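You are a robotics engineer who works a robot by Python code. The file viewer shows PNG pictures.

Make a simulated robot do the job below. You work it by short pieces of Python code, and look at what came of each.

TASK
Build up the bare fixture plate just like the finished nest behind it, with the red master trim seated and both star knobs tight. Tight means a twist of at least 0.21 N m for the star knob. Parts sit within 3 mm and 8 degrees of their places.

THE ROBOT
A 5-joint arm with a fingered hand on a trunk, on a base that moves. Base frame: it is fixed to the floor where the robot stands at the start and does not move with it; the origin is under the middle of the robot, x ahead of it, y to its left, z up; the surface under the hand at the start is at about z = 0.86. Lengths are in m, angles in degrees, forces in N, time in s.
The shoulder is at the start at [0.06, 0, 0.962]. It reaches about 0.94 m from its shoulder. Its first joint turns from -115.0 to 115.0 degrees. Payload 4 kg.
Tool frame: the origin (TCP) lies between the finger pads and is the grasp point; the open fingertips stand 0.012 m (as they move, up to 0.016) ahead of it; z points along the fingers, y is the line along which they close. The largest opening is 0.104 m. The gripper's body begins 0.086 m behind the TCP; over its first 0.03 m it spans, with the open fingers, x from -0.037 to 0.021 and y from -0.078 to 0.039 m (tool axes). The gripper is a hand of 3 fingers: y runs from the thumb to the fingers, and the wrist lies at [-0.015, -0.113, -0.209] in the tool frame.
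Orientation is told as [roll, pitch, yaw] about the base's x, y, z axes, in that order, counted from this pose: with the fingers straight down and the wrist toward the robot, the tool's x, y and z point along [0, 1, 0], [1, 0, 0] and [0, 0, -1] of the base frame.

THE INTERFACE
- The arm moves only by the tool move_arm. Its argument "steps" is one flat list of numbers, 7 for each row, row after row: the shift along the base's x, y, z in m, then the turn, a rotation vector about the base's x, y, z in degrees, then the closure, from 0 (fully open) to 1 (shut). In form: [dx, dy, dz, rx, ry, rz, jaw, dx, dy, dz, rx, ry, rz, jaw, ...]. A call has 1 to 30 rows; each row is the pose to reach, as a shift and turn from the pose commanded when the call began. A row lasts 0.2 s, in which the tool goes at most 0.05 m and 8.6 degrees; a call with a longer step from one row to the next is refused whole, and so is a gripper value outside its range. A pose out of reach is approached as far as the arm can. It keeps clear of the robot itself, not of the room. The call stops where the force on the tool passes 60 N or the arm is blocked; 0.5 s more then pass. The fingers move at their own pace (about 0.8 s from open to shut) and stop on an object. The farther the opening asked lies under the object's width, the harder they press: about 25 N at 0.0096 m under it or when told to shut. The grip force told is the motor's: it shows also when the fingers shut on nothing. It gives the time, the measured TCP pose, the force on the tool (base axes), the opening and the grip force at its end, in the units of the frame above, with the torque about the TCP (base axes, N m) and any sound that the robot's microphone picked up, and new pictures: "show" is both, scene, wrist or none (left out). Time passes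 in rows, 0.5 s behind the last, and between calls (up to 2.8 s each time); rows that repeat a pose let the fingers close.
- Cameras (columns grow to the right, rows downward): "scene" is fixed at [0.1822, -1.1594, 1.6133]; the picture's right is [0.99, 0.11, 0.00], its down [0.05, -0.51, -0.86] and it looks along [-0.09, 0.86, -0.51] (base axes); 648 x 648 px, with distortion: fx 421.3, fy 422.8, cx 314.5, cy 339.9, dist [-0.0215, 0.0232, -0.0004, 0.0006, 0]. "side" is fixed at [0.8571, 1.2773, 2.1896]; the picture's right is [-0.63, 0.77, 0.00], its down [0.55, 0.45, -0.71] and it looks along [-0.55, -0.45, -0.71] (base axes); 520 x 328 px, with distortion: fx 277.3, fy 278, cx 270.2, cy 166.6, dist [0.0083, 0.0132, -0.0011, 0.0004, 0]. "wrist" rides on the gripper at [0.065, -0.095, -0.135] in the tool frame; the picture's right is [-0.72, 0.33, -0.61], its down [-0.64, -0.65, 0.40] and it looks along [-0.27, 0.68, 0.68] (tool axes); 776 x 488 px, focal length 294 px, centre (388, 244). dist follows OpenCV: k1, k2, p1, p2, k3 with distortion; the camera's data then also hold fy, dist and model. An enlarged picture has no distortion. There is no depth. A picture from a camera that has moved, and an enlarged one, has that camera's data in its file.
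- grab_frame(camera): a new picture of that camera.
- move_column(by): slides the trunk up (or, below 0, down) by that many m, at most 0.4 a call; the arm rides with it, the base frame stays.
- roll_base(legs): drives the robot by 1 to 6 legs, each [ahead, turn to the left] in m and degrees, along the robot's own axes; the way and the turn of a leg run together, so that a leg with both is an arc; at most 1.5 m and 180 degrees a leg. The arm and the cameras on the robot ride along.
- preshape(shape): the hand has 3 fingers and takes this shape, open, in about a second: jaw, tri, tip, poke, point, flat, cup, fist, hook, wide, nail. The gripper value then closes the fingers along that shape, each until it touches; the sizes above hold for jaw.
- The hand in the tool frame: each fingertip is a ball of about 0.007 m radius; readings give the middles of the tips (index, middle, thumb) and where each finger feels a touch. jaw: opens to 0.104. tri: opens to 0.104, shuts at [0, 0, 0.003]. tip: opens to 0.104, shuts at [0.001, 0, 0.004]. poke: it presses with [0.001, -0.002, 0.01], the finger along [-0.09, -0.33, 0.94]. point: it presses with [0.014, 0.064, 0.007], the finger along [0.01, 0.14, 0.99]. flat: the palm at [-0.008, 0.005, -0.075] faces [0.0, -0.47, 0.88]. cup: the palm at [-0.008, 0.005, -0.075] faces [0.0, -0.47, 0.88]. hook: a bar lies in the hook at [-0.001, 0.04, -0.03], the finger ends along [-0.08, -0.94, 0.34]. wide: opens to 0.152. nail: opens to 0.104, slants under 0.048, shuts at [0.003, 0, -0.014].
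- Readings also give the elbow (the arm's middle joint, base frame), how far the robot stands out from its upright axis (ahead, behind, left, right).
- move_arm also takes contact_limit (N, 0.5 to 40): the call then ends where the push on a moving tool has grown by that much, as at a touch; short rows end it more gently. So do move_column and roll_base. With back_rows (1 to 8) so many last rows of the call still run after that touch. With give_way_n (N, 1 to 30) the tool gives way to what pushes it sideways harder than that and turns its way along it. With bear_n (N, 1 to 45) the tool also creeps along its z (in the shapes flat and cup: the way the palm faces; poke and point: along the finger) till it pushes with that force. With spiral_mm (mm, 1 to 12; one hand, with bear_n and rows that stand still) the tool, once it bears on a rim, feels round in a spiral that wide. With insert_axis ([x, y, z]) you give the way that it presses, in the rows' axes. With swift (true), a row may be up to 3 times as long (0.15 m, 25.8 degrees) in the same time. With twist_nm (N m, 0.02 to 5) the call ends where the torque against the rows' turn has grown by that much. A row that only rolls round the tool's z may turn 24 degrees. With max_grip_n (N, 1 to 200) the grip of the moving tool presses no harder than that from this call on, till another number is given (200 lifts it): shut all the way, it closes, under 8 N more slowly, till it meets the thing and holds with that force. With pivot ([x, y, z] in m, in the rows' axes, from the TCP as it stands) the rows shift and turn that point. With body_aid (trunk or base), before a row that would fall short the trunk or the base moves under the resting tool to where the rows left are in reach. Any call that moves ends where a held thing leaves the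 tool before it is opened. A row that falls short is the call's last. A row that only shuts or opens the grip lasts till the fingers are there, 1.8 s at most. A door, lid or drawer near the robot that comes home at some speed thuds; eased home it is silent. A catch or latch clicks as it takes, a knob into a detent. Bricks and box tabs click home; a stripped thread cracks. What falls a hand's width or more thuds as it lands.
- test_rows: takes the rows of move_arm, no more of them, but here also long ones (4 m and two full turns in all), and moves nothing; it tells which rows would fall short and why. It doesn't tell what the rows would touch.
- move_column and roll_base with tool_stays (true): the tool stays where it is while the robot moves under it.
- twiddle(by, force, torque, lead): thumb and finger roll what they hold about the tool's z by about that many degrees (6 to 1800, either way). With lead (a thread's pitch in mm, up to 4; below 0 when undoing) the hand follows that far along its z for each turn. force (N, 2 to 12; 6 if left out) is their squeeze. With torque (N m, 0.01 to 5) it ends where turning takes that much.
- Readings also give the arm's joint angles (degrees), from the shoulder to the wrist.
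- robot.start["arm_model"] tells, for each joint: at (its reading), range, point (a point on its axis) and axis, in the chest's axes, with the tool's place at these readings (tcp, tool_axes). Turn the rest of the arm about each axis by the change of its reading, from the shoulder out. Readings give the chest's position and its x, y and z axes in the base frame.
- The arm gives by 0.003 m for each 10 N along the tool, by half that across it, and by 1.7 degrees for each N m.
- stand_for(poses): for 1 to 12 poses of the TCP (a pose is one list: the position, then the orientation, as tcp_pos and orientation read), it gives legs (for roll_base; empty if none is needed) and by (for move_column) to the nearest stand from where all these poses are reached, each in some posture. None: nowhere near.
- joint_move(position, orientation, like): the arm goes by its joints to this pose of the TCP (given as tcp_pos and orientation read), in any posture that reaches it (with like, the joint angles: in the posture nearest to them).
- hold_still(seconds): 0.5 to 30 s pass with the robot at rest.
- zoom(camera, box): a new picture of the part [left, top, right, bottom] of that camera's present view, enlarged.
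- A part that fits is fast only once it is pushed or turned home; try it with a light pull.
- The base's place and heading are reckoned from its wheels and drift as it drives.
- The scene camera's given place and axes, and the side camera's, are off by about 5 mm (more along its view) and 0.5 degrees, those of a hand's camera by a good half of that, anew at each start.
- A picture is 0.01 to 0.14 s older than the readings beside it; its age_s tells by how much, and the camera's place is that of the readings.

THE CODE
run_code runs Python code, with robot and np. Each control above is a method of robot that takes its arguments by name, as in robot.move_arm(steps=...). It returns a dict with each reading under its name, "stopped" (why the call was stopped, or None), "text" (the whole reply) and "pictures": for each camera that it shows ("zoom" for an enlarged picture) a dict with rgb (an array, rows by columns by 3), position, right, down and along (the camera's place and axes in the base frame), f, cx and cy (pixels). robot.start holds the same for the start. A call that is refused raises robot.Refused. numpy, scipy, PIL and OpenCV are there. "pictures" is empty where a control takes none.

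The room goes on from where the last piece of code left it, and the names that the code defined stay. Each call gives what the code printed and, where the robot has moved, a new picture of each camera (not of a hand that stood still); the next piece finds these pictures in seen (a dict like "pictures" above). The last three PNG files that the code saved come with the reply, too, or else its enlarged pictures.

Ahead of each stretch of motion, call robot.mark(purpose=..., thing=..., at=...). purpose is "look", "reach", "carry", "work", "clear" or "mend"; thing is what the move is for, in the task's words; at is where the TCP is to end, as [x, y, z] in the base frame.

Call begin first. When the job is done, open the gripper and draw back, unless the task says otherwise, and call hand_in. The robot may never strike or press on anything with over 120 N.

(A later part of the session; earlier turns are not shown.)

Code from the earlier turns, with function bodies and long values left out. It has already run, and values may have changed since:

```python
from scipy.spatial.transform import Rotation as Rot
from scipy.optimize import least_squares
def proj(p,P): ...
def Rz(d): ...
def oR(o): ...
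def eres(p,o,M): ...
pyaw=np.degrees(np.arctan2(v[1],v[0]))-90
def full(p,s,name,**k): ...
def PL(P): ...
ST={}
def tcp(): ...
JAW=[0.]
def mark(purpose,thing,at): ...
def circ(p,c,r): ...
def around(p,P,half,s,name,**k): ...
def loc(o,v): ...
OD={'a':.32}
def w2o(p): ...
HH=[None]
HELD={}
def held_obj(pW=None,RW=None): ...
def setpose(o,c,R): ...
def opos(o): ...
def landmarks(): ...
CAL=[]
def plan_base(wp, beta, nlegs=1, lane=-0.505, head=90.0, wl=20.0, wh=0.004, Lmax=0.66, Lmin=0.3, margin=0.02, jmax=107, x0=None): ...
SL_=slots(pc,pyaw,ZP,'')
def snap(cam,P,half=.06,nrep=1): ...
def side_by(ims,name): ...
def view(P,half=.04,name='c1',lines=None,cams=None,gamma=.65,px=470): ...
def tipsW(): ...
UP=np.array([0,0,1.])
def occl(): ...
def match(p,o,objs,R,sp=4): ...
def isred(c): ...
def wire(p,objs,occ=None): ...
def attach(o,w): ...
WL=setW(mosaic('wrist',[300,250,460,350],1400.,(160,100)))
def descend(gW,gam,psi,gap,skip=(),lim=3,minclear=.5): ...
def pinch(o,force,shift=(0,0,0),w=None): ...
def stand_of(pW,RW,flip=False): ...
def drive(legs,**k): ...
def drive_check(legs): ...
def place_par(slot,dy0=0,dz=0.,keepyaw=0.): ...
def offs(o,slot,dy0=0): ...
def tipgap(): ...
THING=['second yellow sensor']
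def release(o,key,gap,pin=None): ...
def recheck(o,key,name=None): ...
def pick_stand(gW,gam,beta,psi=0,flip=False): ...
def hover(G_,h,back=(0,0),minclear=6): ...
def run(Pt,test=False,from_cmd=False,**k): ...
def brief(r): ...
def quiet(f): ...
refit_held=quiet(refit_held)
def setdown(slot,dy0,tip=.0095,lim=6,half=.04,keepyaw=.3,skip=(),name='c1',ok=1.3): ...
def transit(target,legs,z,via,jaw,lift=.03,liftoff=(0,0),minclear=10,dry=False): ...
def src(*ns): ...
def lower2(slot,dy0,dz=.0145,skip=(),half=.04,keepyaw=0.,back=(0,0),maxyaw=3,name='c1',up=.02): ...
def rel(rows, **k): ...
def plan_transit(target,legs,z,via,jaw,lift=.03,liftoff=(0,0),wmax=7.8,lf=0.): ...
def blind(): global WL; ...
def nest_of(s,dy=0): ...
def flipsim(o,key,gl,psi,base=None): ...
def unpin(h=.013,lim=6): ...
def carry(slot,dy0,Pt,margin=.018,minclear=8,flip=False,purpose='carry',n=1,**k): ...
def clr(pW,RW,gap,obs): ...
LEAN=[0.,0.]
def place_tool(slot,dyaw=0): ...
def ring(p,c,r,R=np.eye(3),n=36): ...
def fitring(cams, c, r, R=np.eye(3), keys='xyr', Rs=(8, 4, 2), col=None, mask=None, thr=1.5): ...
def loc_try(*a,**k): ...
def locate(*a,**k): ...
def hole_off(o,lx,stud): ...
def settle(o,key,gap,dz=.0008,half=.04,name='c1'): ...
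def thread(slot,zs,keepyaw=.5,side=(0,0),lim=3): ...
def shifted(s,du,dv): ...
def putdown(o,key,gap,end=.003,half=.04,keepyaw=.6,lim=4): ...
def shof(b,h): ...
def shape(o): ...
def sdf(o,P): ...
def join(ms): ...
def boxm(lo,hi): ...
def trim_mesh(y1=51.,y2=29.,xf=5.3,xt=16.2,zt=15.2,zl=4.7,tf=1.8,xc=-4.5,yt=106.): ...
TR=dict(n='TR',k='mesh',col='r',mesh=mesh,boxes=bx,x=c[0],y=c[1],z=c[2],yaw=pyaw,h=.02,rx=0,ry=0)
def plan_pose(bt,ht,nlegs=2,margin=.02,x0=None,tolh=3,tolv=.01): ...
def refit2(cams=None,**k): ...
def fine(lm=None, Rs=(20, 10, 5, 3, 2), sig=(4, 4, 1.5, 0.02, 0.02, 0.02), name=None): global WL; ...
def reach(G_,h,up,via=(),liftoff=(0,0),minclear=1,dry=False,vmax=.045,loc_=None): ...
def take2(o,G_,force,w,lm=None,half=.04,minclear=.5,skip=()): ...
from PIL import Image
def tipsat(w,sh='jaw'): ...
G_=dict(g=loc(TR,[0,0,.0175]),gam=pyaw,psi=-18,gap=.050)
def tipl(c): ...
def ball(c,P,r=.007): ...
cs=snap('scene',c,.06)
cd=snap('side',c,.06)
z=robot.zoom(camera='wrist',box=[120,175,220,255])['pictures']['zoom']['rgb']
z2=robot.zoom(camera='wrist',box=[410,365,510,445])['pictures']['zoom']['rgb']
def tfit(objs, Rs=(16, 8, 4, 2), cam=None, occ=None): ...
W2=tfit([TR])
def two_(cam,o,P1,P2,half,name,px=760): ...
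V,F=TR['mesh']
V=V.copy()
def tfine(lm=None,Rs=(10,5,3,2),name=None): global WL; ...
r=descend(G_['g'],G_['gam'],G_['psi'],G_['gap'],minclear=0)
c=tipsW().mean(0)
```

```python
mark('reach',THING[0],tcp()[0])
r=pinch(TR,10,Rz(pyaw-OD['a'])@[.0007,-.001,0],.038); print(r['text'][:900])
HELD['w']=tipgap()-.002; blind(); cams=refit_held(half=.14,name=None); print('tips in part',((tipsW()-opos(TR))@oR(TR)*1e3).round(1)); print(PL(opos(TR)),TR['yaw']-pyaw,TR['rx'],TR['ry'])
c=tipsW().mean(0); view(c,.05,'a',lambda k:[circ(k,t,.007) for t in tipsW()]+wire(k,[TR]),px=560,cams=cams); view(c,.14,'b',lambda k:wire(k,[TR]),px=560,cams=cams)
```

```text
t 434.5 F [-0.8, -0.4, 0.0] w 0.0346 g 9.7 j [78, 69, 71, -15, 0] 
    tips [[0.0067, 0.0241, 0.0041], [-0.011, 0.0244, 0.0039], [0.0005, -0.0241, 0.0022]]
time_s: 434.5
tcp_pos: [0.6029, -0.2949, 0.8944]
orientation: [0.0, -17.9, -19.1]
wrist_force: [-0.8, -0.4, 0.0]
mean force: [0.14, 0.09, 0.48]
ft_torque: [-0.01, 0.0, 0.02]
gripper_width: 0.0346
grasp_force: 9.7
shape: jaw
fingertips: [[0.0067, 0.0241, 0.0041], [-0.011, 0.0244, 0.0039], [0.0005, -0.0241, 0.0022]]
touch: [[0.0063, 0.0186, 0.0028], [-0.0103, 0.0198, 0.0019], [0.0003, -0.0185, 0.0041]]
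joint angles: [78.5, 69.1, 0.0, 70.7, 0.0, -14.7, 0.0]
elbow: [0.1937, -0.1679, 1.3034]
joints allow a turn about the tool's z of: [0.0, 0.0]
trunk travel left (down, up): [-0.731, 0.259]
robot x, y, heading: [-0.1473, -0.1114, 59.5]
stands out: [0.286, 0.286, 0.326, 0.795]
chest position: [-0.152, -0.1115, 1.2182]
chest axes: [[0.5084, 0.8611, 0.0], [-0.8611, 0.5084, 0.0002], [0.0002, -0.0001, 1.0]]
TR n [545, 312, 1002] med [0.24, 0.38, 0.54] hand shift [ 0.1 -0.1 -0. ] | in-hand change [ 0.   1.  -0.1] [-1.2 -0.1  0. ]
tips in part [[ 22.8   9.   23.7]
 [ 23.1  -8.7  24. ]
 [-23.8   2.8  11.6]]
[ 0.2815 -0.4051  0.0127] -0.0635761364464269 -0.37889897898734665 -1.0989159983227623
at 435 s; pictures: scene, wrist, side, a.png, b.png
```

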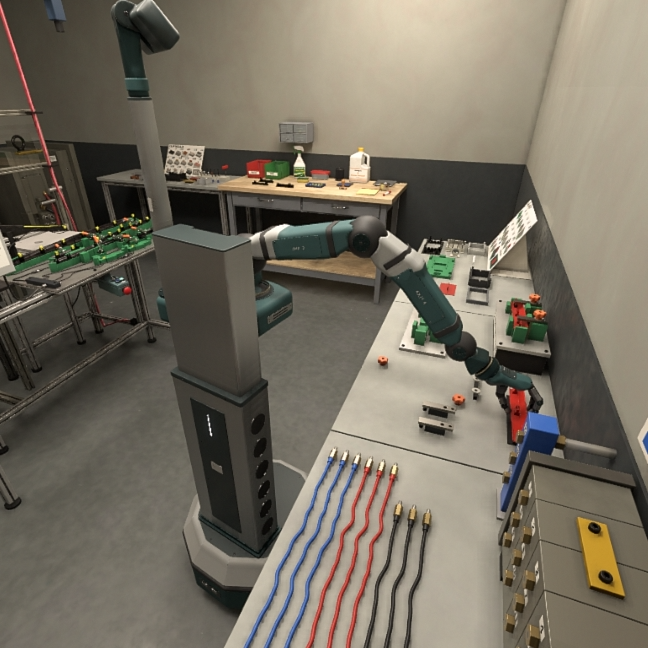

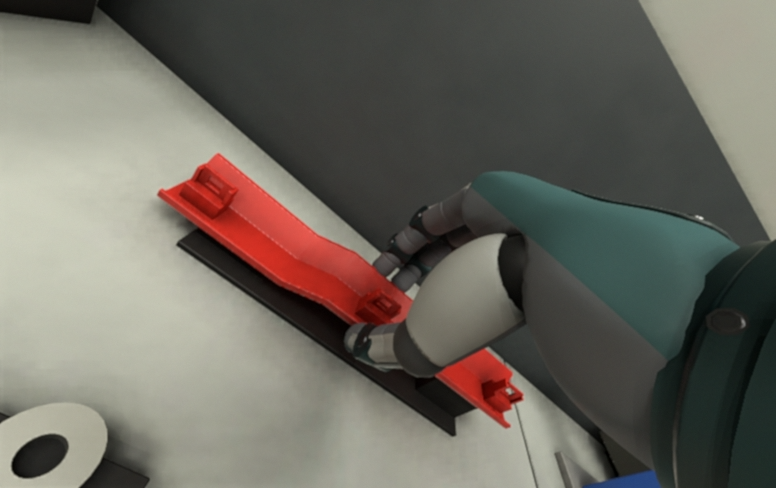

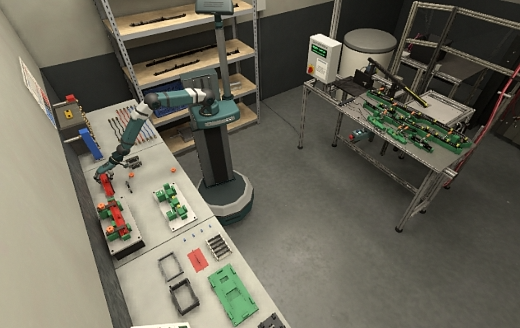

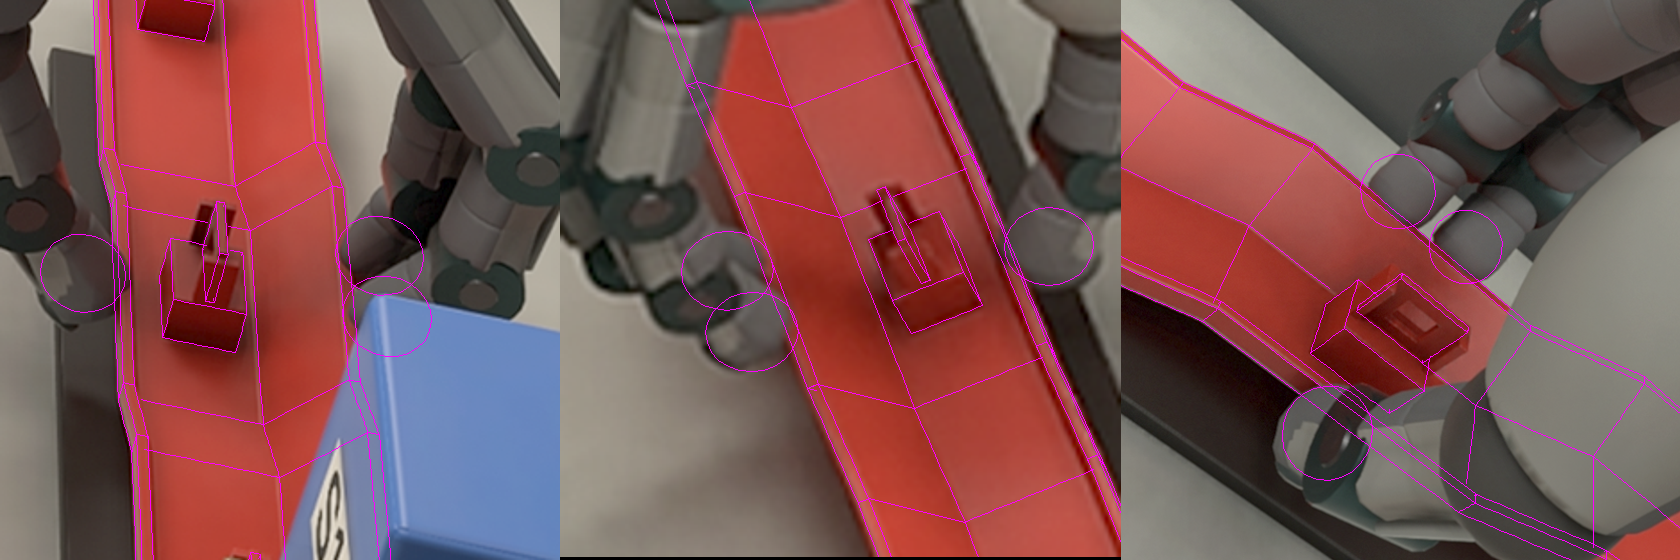

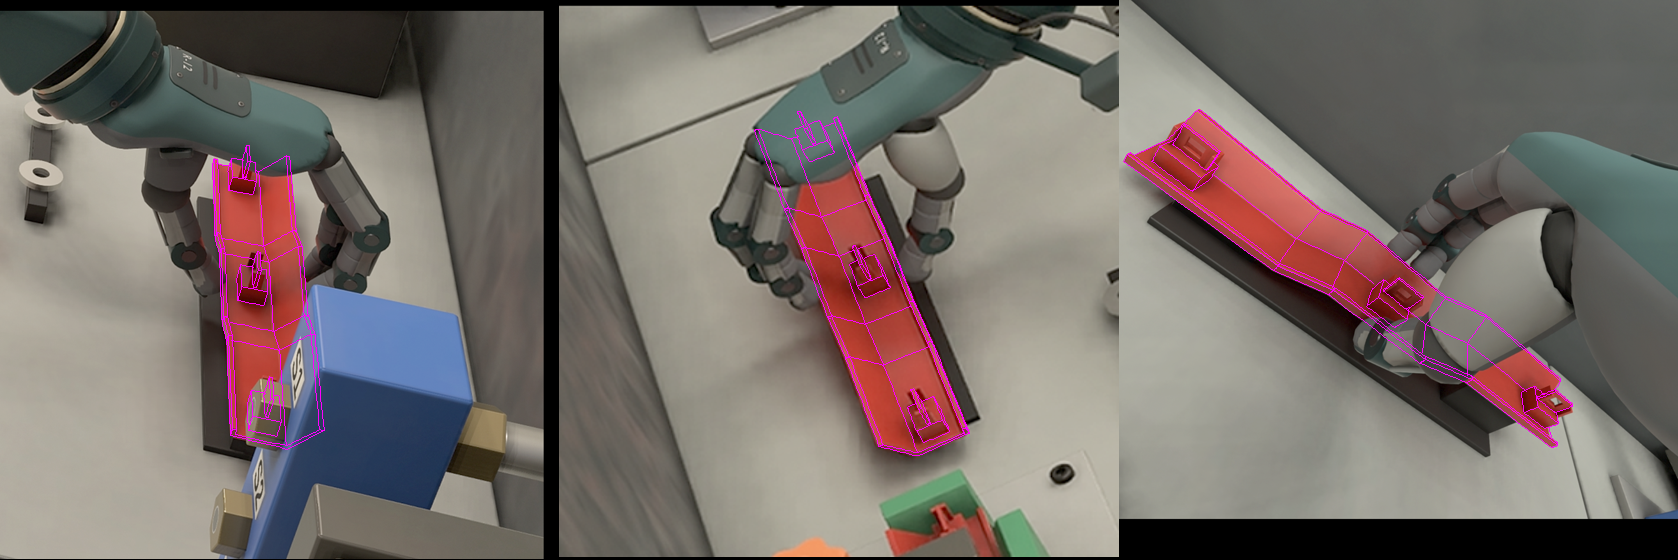

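```python
slot=SL_['tr']; tg=place_tool(slot,0); print(stand_of(*tg))
legs=plan_base(*stand_of(*tg),1,lane=-.47,head=88,wl=5,wh=.001,margin=.018)
Pt,m,b=plan_transit(tg,legs,.135,[((.20,-.395,.115),.3)],JAW[0],lift=.055); assert not b
mark('carry',THING[0],w2o(tg[0])); r=run(Pt); assert not r['stopped']; print(r['fingertips'],r['touch'] if 'touch' in r else '')
locate(False,Rs=(16,8,4,2),name='a'); cams=refit_held(half=.14,name='b',Rs=(10,6,4,2))
tg=place_tool(slot,0); print(stand_of(*tg))
```

```text
(array([-0.1851, -0.0133,  0.2181]), np.float64(0.14152552476534197))
legs [[0.4054, 18.5]] end [-0.478 -0.074] 97.1 wrist r 0.3 clear 0.021 cost 0.44
prepose [-0.0313 -0.5515  0.135 ] 126.2 0.1 res 0.01
clear: tstand/5 tstand/28 tstand/62 wrail/73 K2/78 bar1/74 bar1/75 bar1/76 bar1/78 bar1/84 bar1/87 bar1/89
12 rows
t 437.5 F [-0.3, -0.1, 0.0] w 0.0343 g 9.8 j [97, 27, 141, -42, 0] 
[[0.0067, 0.0241, 0.0041], [-0.0108, 0.0244, 0.0041], [0.0005, -0.0241, 0.0022]] [[0.0059, 0.0186, 0.0015], [-0.0112, 0.0196, 0.0022], [-0.0002, -0.0195, 0.004]]

no landmarks
TR n [544, 284, 972] med [0.87, 1.08, 0.53] hand shift [-0.6  2.8  0.2] | in-hand change [0.3 0.4 0.1] [-1.4  0.7  0.2]
(array([-0.1807, -0.0111,  0.2225]), np.float64(-0.44761851514272166))
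at 438 s; pictures: scene, wrist, side, c0.png, b.png
```

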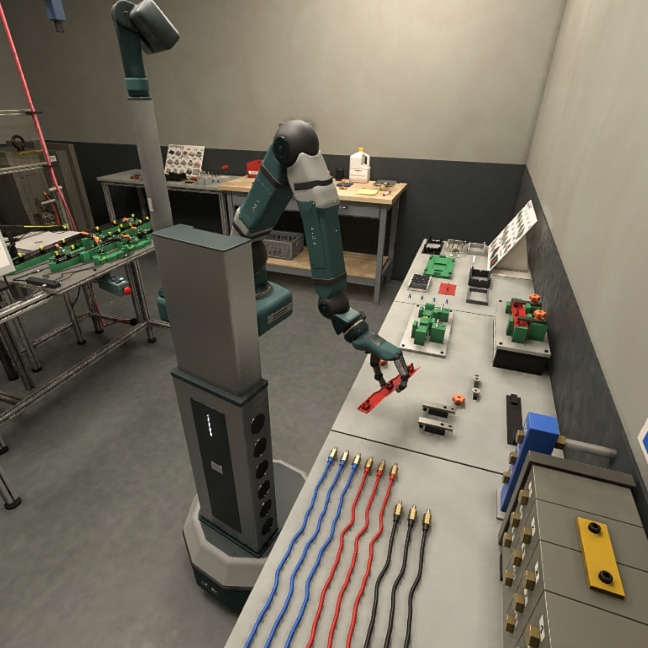

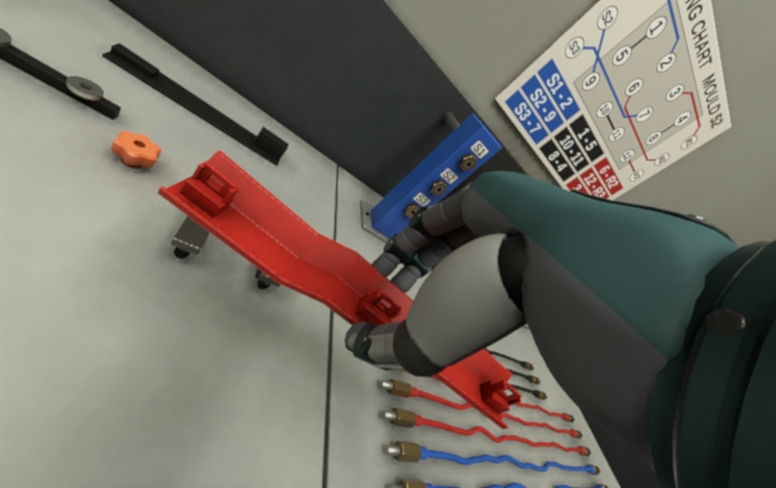

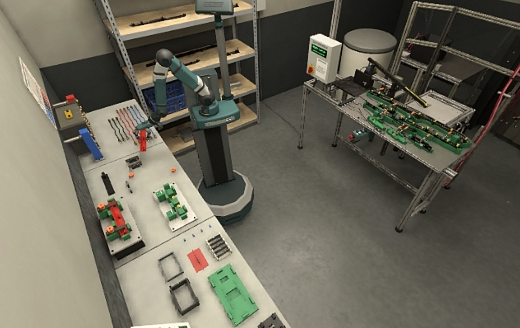

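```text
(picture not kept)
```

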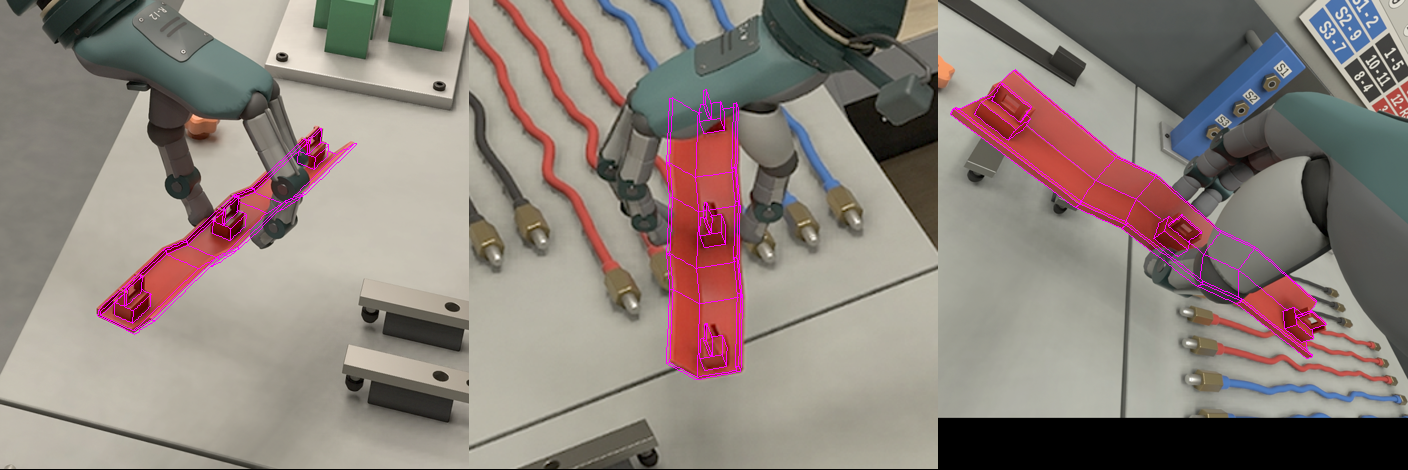

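```python
refit_held(half=.14,name=None); refit_held(half=.14,name=None); WPB=WL
tg=place_tool(slot,0); print(stand_of(*tg))
legs=plan_base(*stand_of(*tg),1,lane=-.47,head=88,wl=5,wh=.001,margin=.018)
assert drive_check(legs)>12
r=drive(legs); print(r['stopped'],r['fingertips'])
locate(False,Rs=(40,20,10,5,3,2),name='a'); cams=refit_held(half=.14,name='b',Rs=(10,6,4,2))
print('yaw left',place_par(slot,0,.0145)[3]); offs(TR,slot)
```

```text
TR n [542, 281, 973] med [0.75, 0.99, 0.52] hand shift [-0.   0.3  0.1] | in-hand change [-0.   0.   0.1] [-0.   0.1 -0. ]
TR n [535, 284, 971] med [0.76, 1.05, 0.51] hand shift [-0.   0.1 -0. ] | in-hand change [-0.  0.  0.] [-0.  0. -0.]
(array([-0.1806, -0.0108,  0.2227]), np.float64(-0.5352919083283894))
legs [[0.4082, 17.38]] end [-0.474 -0.068] 95.9 wrist r 0.3 clear 0.023 cost 0.43
drive: hand (28.9, 'studN') base [22, 54, 97, 141, 94, 50]
t 440.5 F [-0.5, 0.3, -0.9] w 0.0344 g 9.5 j [97, 27, 141, -42, 0] 
    base by wheels [-0.473 -0.07 ] 96.1
None [[0.0065, 0.0236, 0.0036], [-0.0111, 0.0243, 0.0027], [0.0005, -0.0241, 0.0022]]
tool corr [ 1.2  5.1 -0.1] [0.1  0.02 0.1 ] dz -0.9 base [-0.4719 -0.0654] 96.2
TR n [445, 377, 957] med [0.78, 0.33, 0.54] hand shift [-0.9  0.5  0.1] | in-hand change [-0.3  0.3  0.3] [-0.6 -0.   0.1]
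yaw left -0.3757189182051986
off slot mm [ 6.7  1.8 84.6] yaw -0.8 lean u,v [-2.1 -0.8]
at 441 s; pictures: scene, wrist, side, c0.png, a.png, b.png
```

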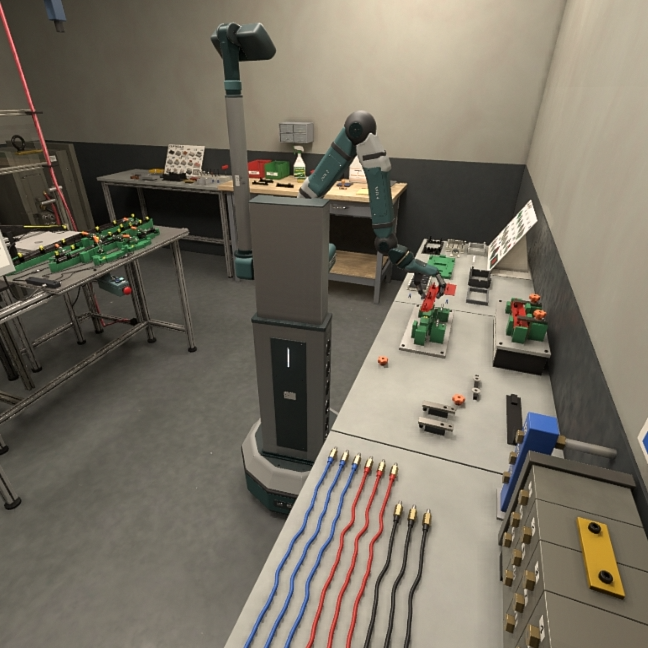

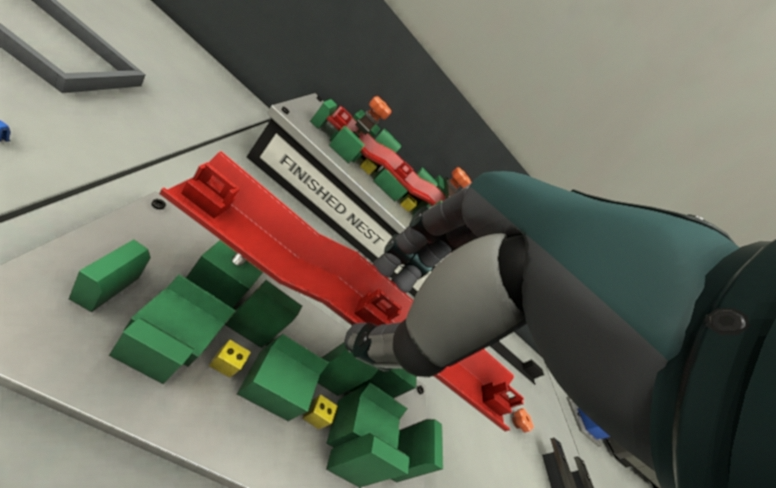

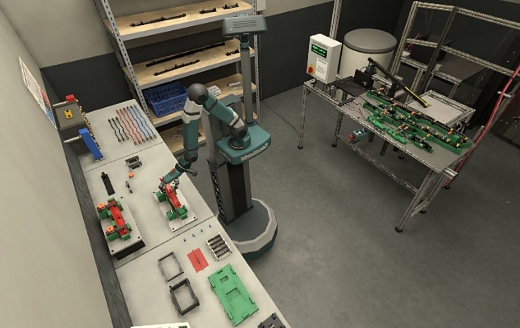

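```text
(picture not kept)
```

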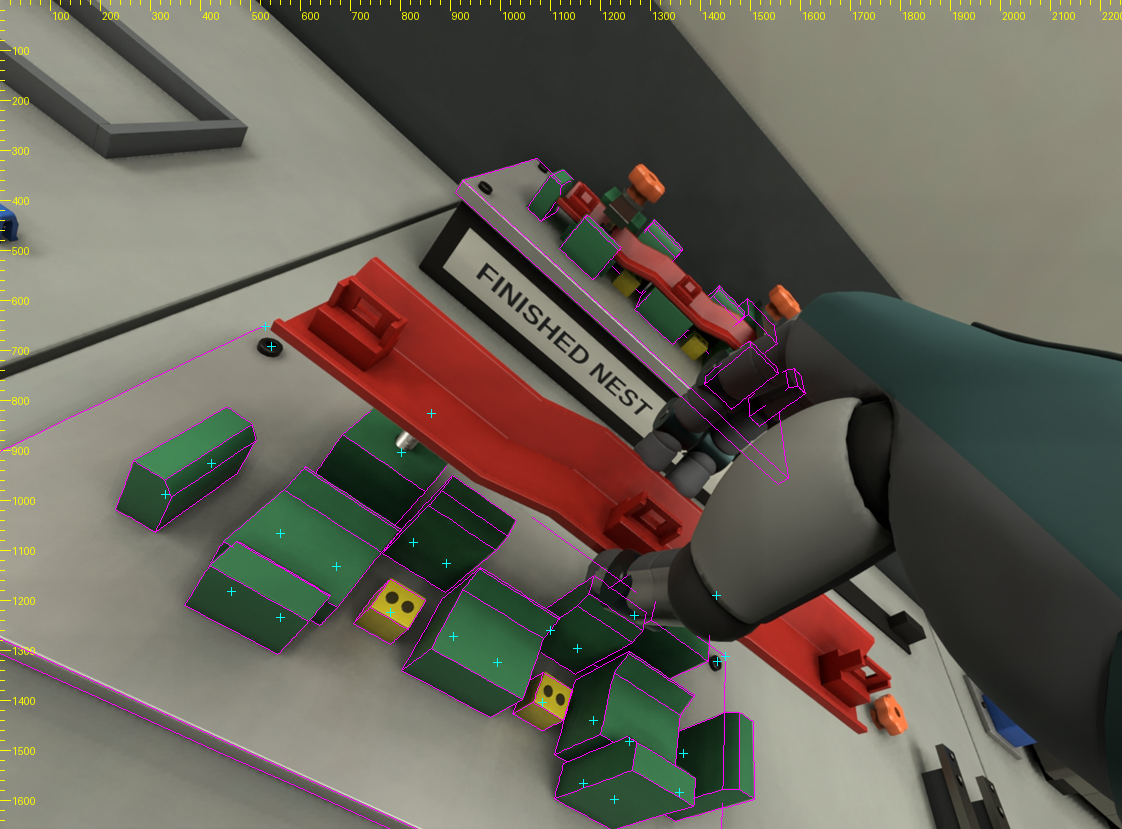

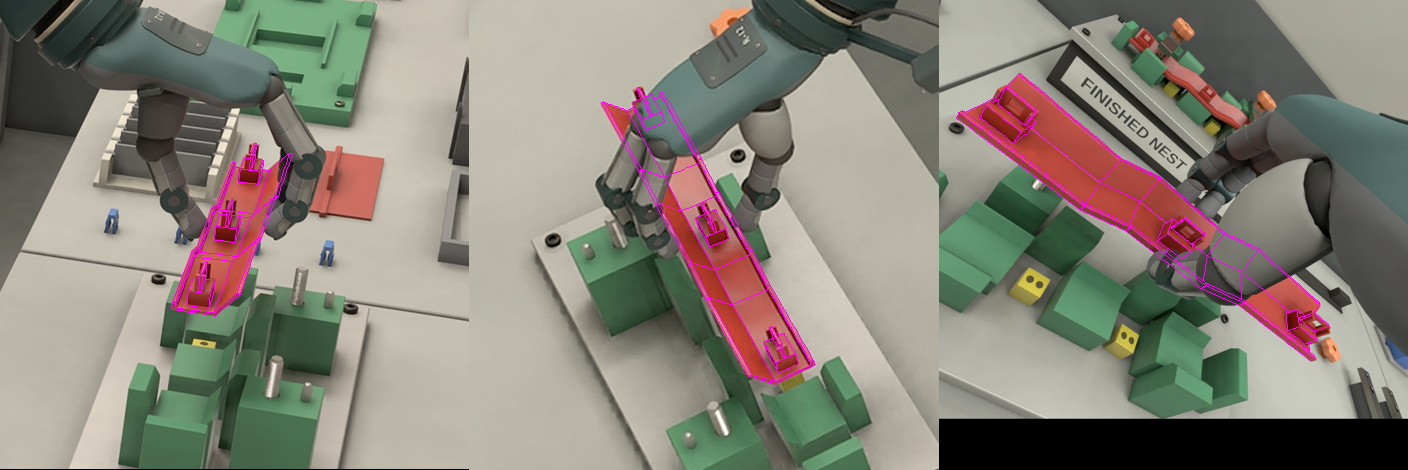

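```python
print(LEAN)
mark('carry',THING[0],place_par(slot,0,0,.3)[0])
d=lower2(slot,0,dz=.023,half=.14,keepyaw=.3,name='b')
def ends(o,s):
    for y in(.12,-.12): print('  end',y,((loc(o,[-.018,y,0 if y>0 else .016])-loc(s,[-.018,y,0 if y>0 else .016]))@Rz(pyaw)*1e3).round(1))
ends(TR,slot); print(ST['touch'])
```

```text
[0, 0]
yaw left -0.38
clear: G1/42 G1/26 G1/19 G1/16 G1/12 G7/9 G7/7
t 442.3 F [-0.2, 0.7, 0.0] w 0.0213 g 9.8 j [97, 38, 138, -48, -1] 
[[0.005, 0.0149, 0.0025], [-0.0105, 0.0166, 0.0026], [0.001, -0.0149, 0.0019]]
tool corr [ 0.6 -0.1  0.3] [0.05 0.01 0.01] dz -0.5 base [-0.472  -0.0648] 96.22
TR n [192, 182, 466] med [0.94, 1.03, 1.17] hand shift [ 0.4 -0.1  0. ] | in-hand change [0.  1.2 0. ] [-3.2  0.   0.1]
off slot mm [ 1.8  0.  23.4] yaw -0.2 lean u,v [-3.2  0.1]
TR n [224, 196, 473] med [0.88, 0.8, 1.31] hand shift [ 0.2 -0.   0.1] | in-hand change [0.1 1.  0.2] [-2.1 -0.1  0.1]
off slot mm [ 3.1  0.2 23.5] yaw -0.3 lean u,v [-5.4  0.2]
  end 0.12 [ 3.8  0.3 21.5]
  end -0.12 [ 1.   0.3 22. ]
[[0.0053, 0.0115, 0.0017], [-0.0113, 0.0124, 0.0014], [0.0008, -0.011, 0.0011]]
at 442 s; pictures: scene, wrist, side, c0.png, b.png
```

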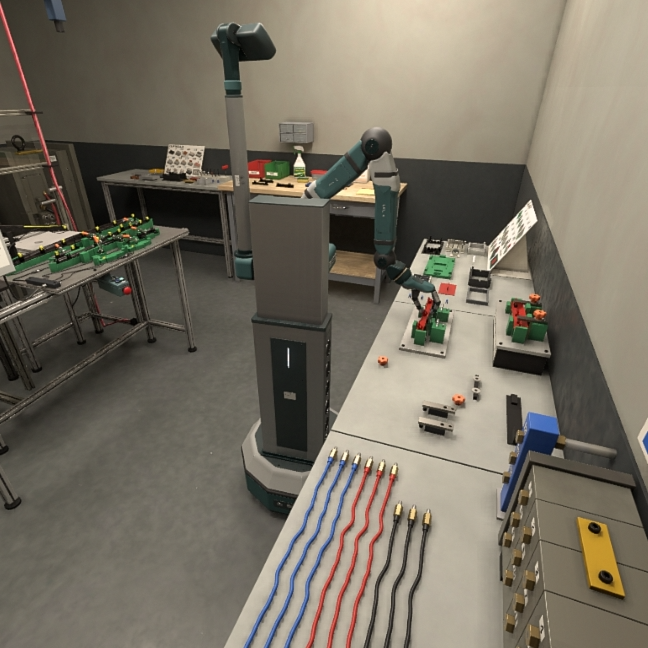

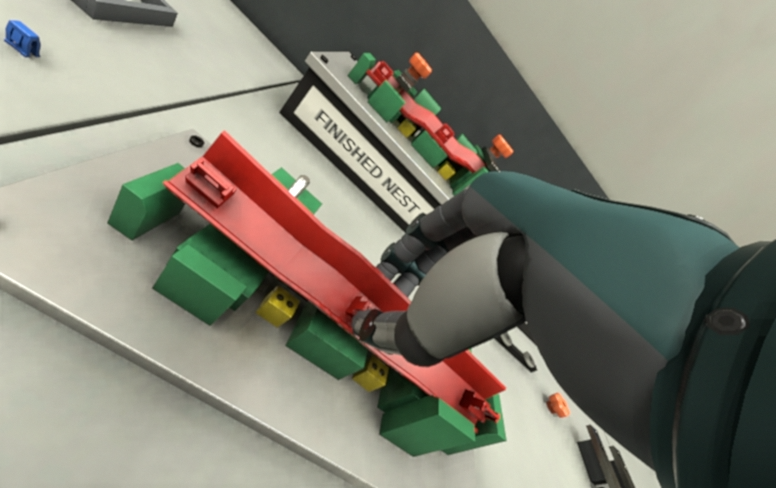

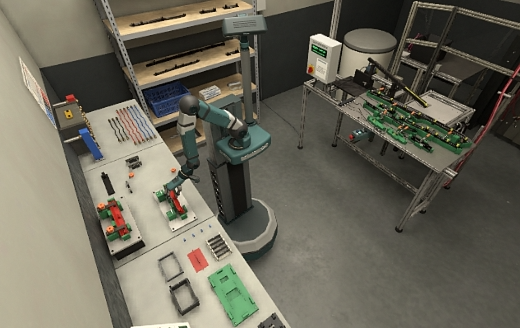

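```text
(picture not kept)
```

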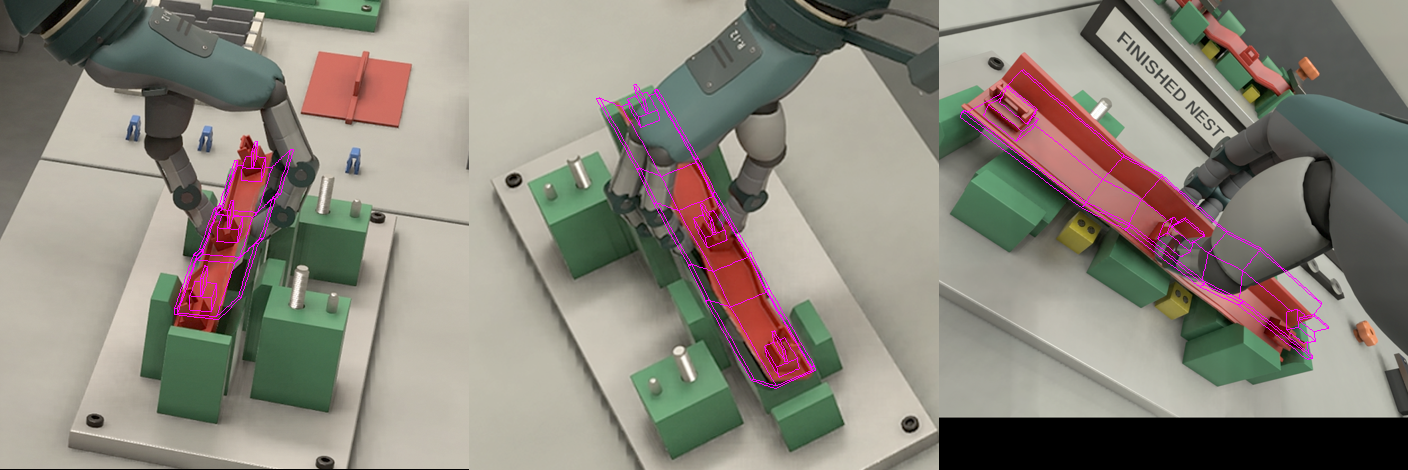

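```python
c=loc(slot,[0,0,.03]); cs=snap('scene',c,.14); cd=snap('side',c,.14)
view(c,.085,'a',None,cams=[cs,cd],px=800); full(WL,.7,'b',tick=0,gamma=.75); print(ST['text'][:700])
```

```text
time_s: 442.3
tcp_pos: [0.4517, 0.1792, 0.9341]
orientation: [-0.9, -14.6, -18.9]
wrist_force: [-0.2, 0.7, 0.0]
ft_torque: [-0.02, 0.0, -0.03]
gripper_width: 0.0213
grasp_force: 9.8
shape: jaw
fingertips: [[0.005, 0.0149, 0.0025], [-0.0105, 0.0166, 0.0026], [0.001, -0.0149, 0.0019]]
touch: [[0.0053, 0.0115, 0.0017], [-0.0113, 0.0124, 0.0014], [0.0008, -0.011, 0.0011]]
joint angles: [97.0, 38.5, 0.0, 138.1, 0.0, -48.1, -1.2]
elbow: [0.2377, 0.2402, 1.4592]
joints allow a turn about the tool's z of: [0.0, 0.0]
trunk travel left (down, up): [-0.731, 0.259]
robot x, y, heading: [-0.0003, 0.2663, 76.7]
stands out: [0.286, 0.286, 0.326, 0.507]
chest position: [0.0001, 0.2639, 1.2185]
chest axes: [
at 442 s; pictures: a.png, b.png
```

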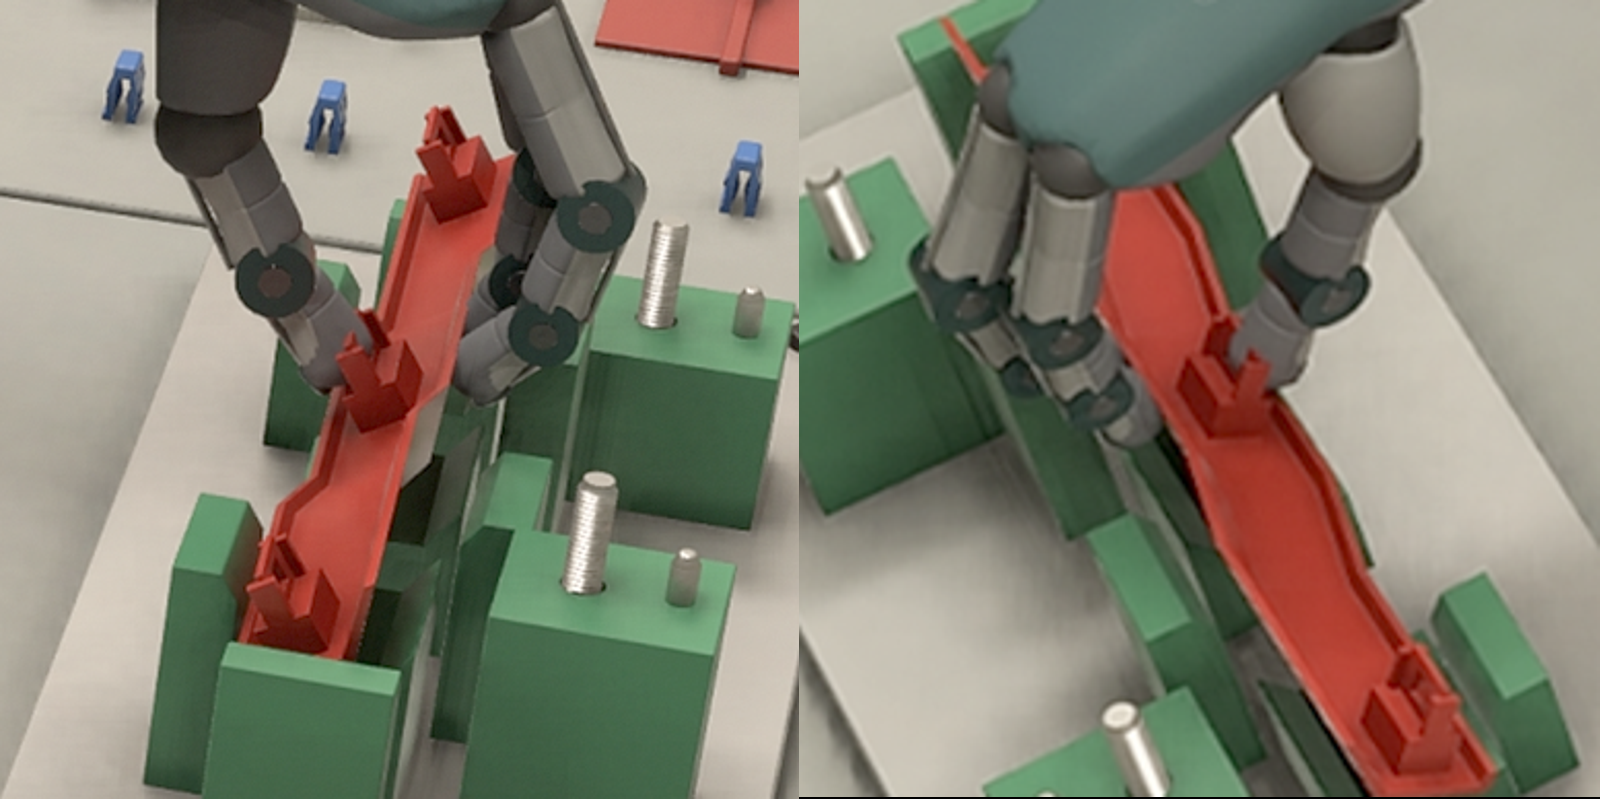

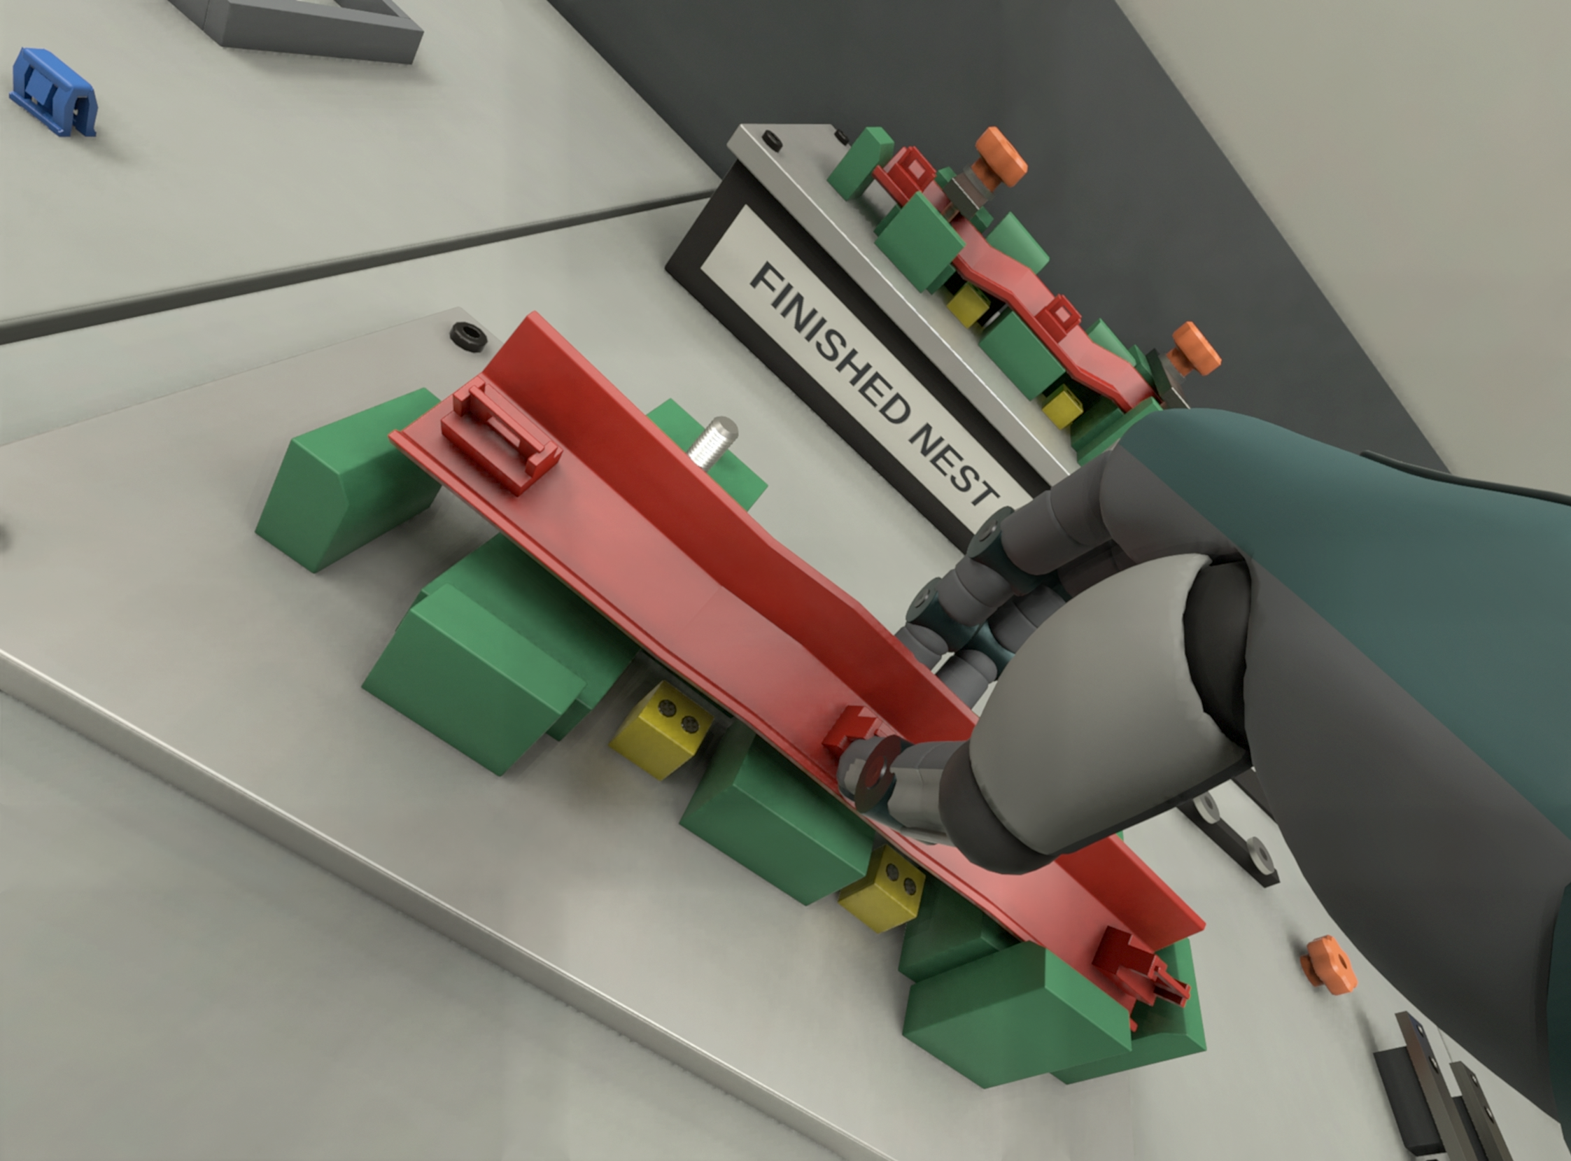

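```python
Rp=Rz(pyaw)
# hand-picked corners in the hand picture (0.7 scale): flange top at far end, lip top at far end, flange top at near end
px=np.array([[533,313],[392,434],[1204,926]])/.7; Pl=np.array([[.017,.12,.0152],[-.0175,.12,.0047],[.017,-.12,.0312]])
mid=tipsW()[[0,2]].mean(0)
def mkT(x):
    o=dict(TR); R=Rp@Rot.from_rotvec(np.radians(x[3:])).as_matrix(); setpose(o,mid+Rp@x[:3]*1e-3-R@[0,0,.018],R); return o
f=lambda x:np.r_[(proj(WL,[loc(mkT(x),p) for p in Pl])-px).ravel(),x[:3]*.8,(x[3:]-[0,-36,0])*.3]
r_=least_squares(f,[0,0,0,0,-36,0]); print(r_.x.round(1),r_.fun.round(1)); TR.update(mkT(r_.x)); attach(TR,.02)
cams=refit_held(cams=[cs,cd,WL],Rs=(16,10,6,4,2),half=.14,name='b'); offs(TR,slot); ends(TR,slot)
print('tips in part',((tipsW()-opos(TR))@oR(TR)*1e3).round(1))
```

```text
[ -1.2  -4.3  -4.6   4.8 -31.4  -0.1] [-0.3 -0.1  0.1 -0.4  0.3 -0.1 -0.9 -3.4 -3.7  1.4  1.4 -0. ]
TR n [391, 296, 968] med [0.8, 0.63, 0.66] hand shift [-0.9  0.  -0. ] | in-hand change [ 0.4 -0.4  0.2] [ 0.4 -0.3  0.2]
off slot mm [ 6.9  3.2 21.7] yaw -0.3 lean u,v [-29.5  -4.2]
  end 0.12 [ 7.6  3.3 21.5]
  end -0.12 [3.2 2.8 1. ]
tips in part [[ 17.7   6.1  16.5]
 [ 19.8  -9.3  17.3]
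 [-10.6   2.   25.9]]
at 442 s; pictures: b.png
```

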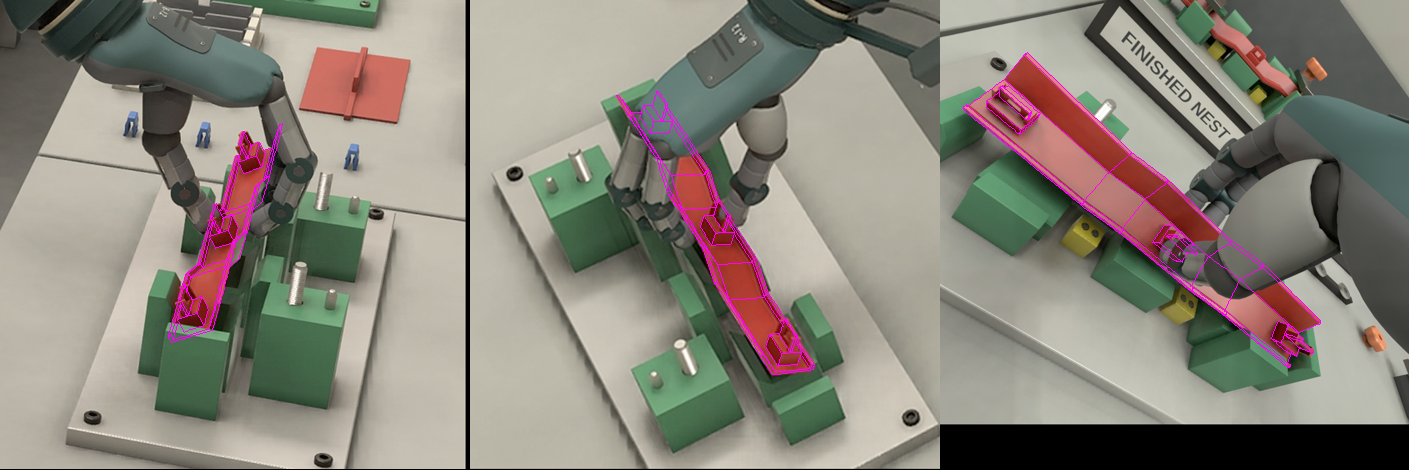

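```python
mark('mend',THING[0],tcp()[0]-UP*.01)
r=rel(np.array([(-1.2,-1,-1.5),(-2.4,-2,-3.5),(-3.2,-2.6,-5.5),(-3.5,-2.7,-7.5),(-3.5,-2.7,-9)])*1e-3,contact_limit=4); print(r['fingertips'])
locate(False,Rs=(10,5,3,2)); held_obj()
# expect the near end to have stayed on its support
R=Rp@Rot.from_rotvec(np.radians([-3,0,0])).as_matrix()@Rp.T@oR(TR); c=loc(TR,[0,0,.02]); setpose(TR,c-R@[0,0,.02],R); attach(TR,.02)
cams=refit_held(Rs=(20,12,6,4,2),half=.14,name='b'); offs(TR,slot); ends(TR,slot)
print('tips in part',((tipsW()-opos(TR))@oR(TR)*1e3).round(1), [PL(t) for t in tipsW()])
```

```text
t 443.6 F [0.4, 0.0, 0.6] w 0.021 g 9.9 j [97, 40, 138, -50, -1] 
[[0.005, 0.0149, 0.0025], [-0.0105, 0.0166, 0.0026], [-0.0001, -0.0154, 0.0017]]
tool corr [ 1.3 -0.   0.1] [ 0.13 -0.14 -0.14] dz -0.4 base [-0.4715 -0.0637] 96.08
TR n [366, 300, 901] med [0.87, 0.65, 0.7] hand shift [0.1 0.  0.2] | in-hand change [-0.2  0.3 -0.2] [-0.6  0.1 -0. ]
off slot mm [ 3.8 -0.8 13.8] yaw 0.1 lean u,v [-29.9  -1.4]
  end 0.12 [ 5.3 -0.7  7.3]
  end -0.12 [-0.9 -1.  -0.8]
tips in part [[ 17.7   6.   16.5]
 [ 19.3  -9.5  16.6]
 [-11.1   1.2  26.3]] [array([-0.0046,  0.0047,  0.067 ]), array([-0.003 , -0.0108,  0.0676]), array([-0.0341, -0.0002,  0.0603])]
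at 444 s; pictures: scene, wrist, side, c0.png, b.png
```

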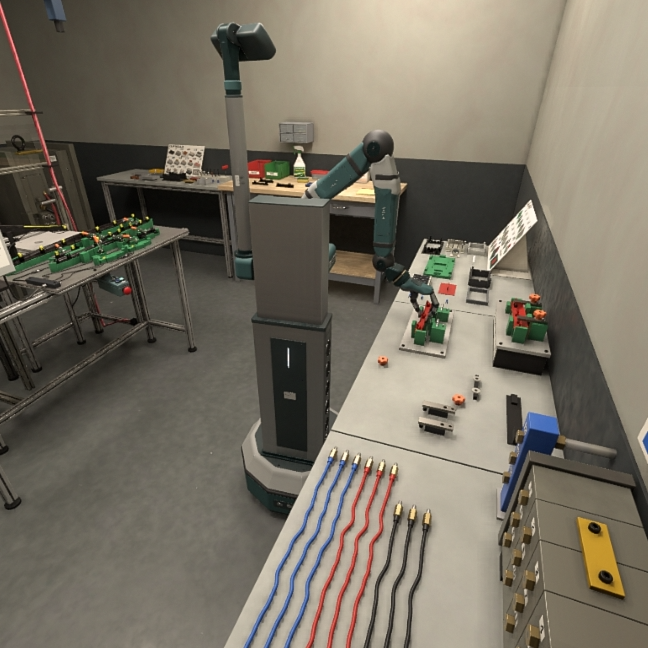

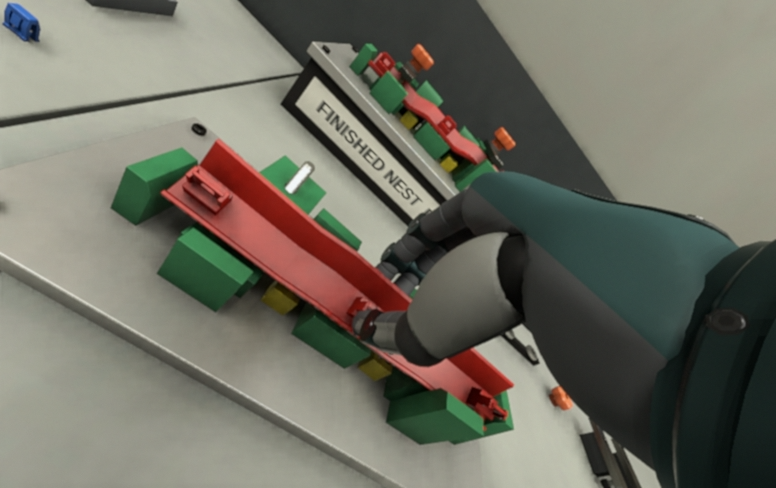

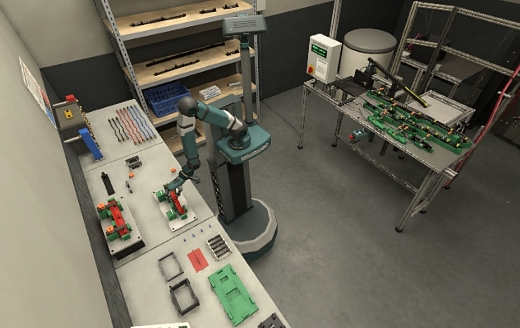

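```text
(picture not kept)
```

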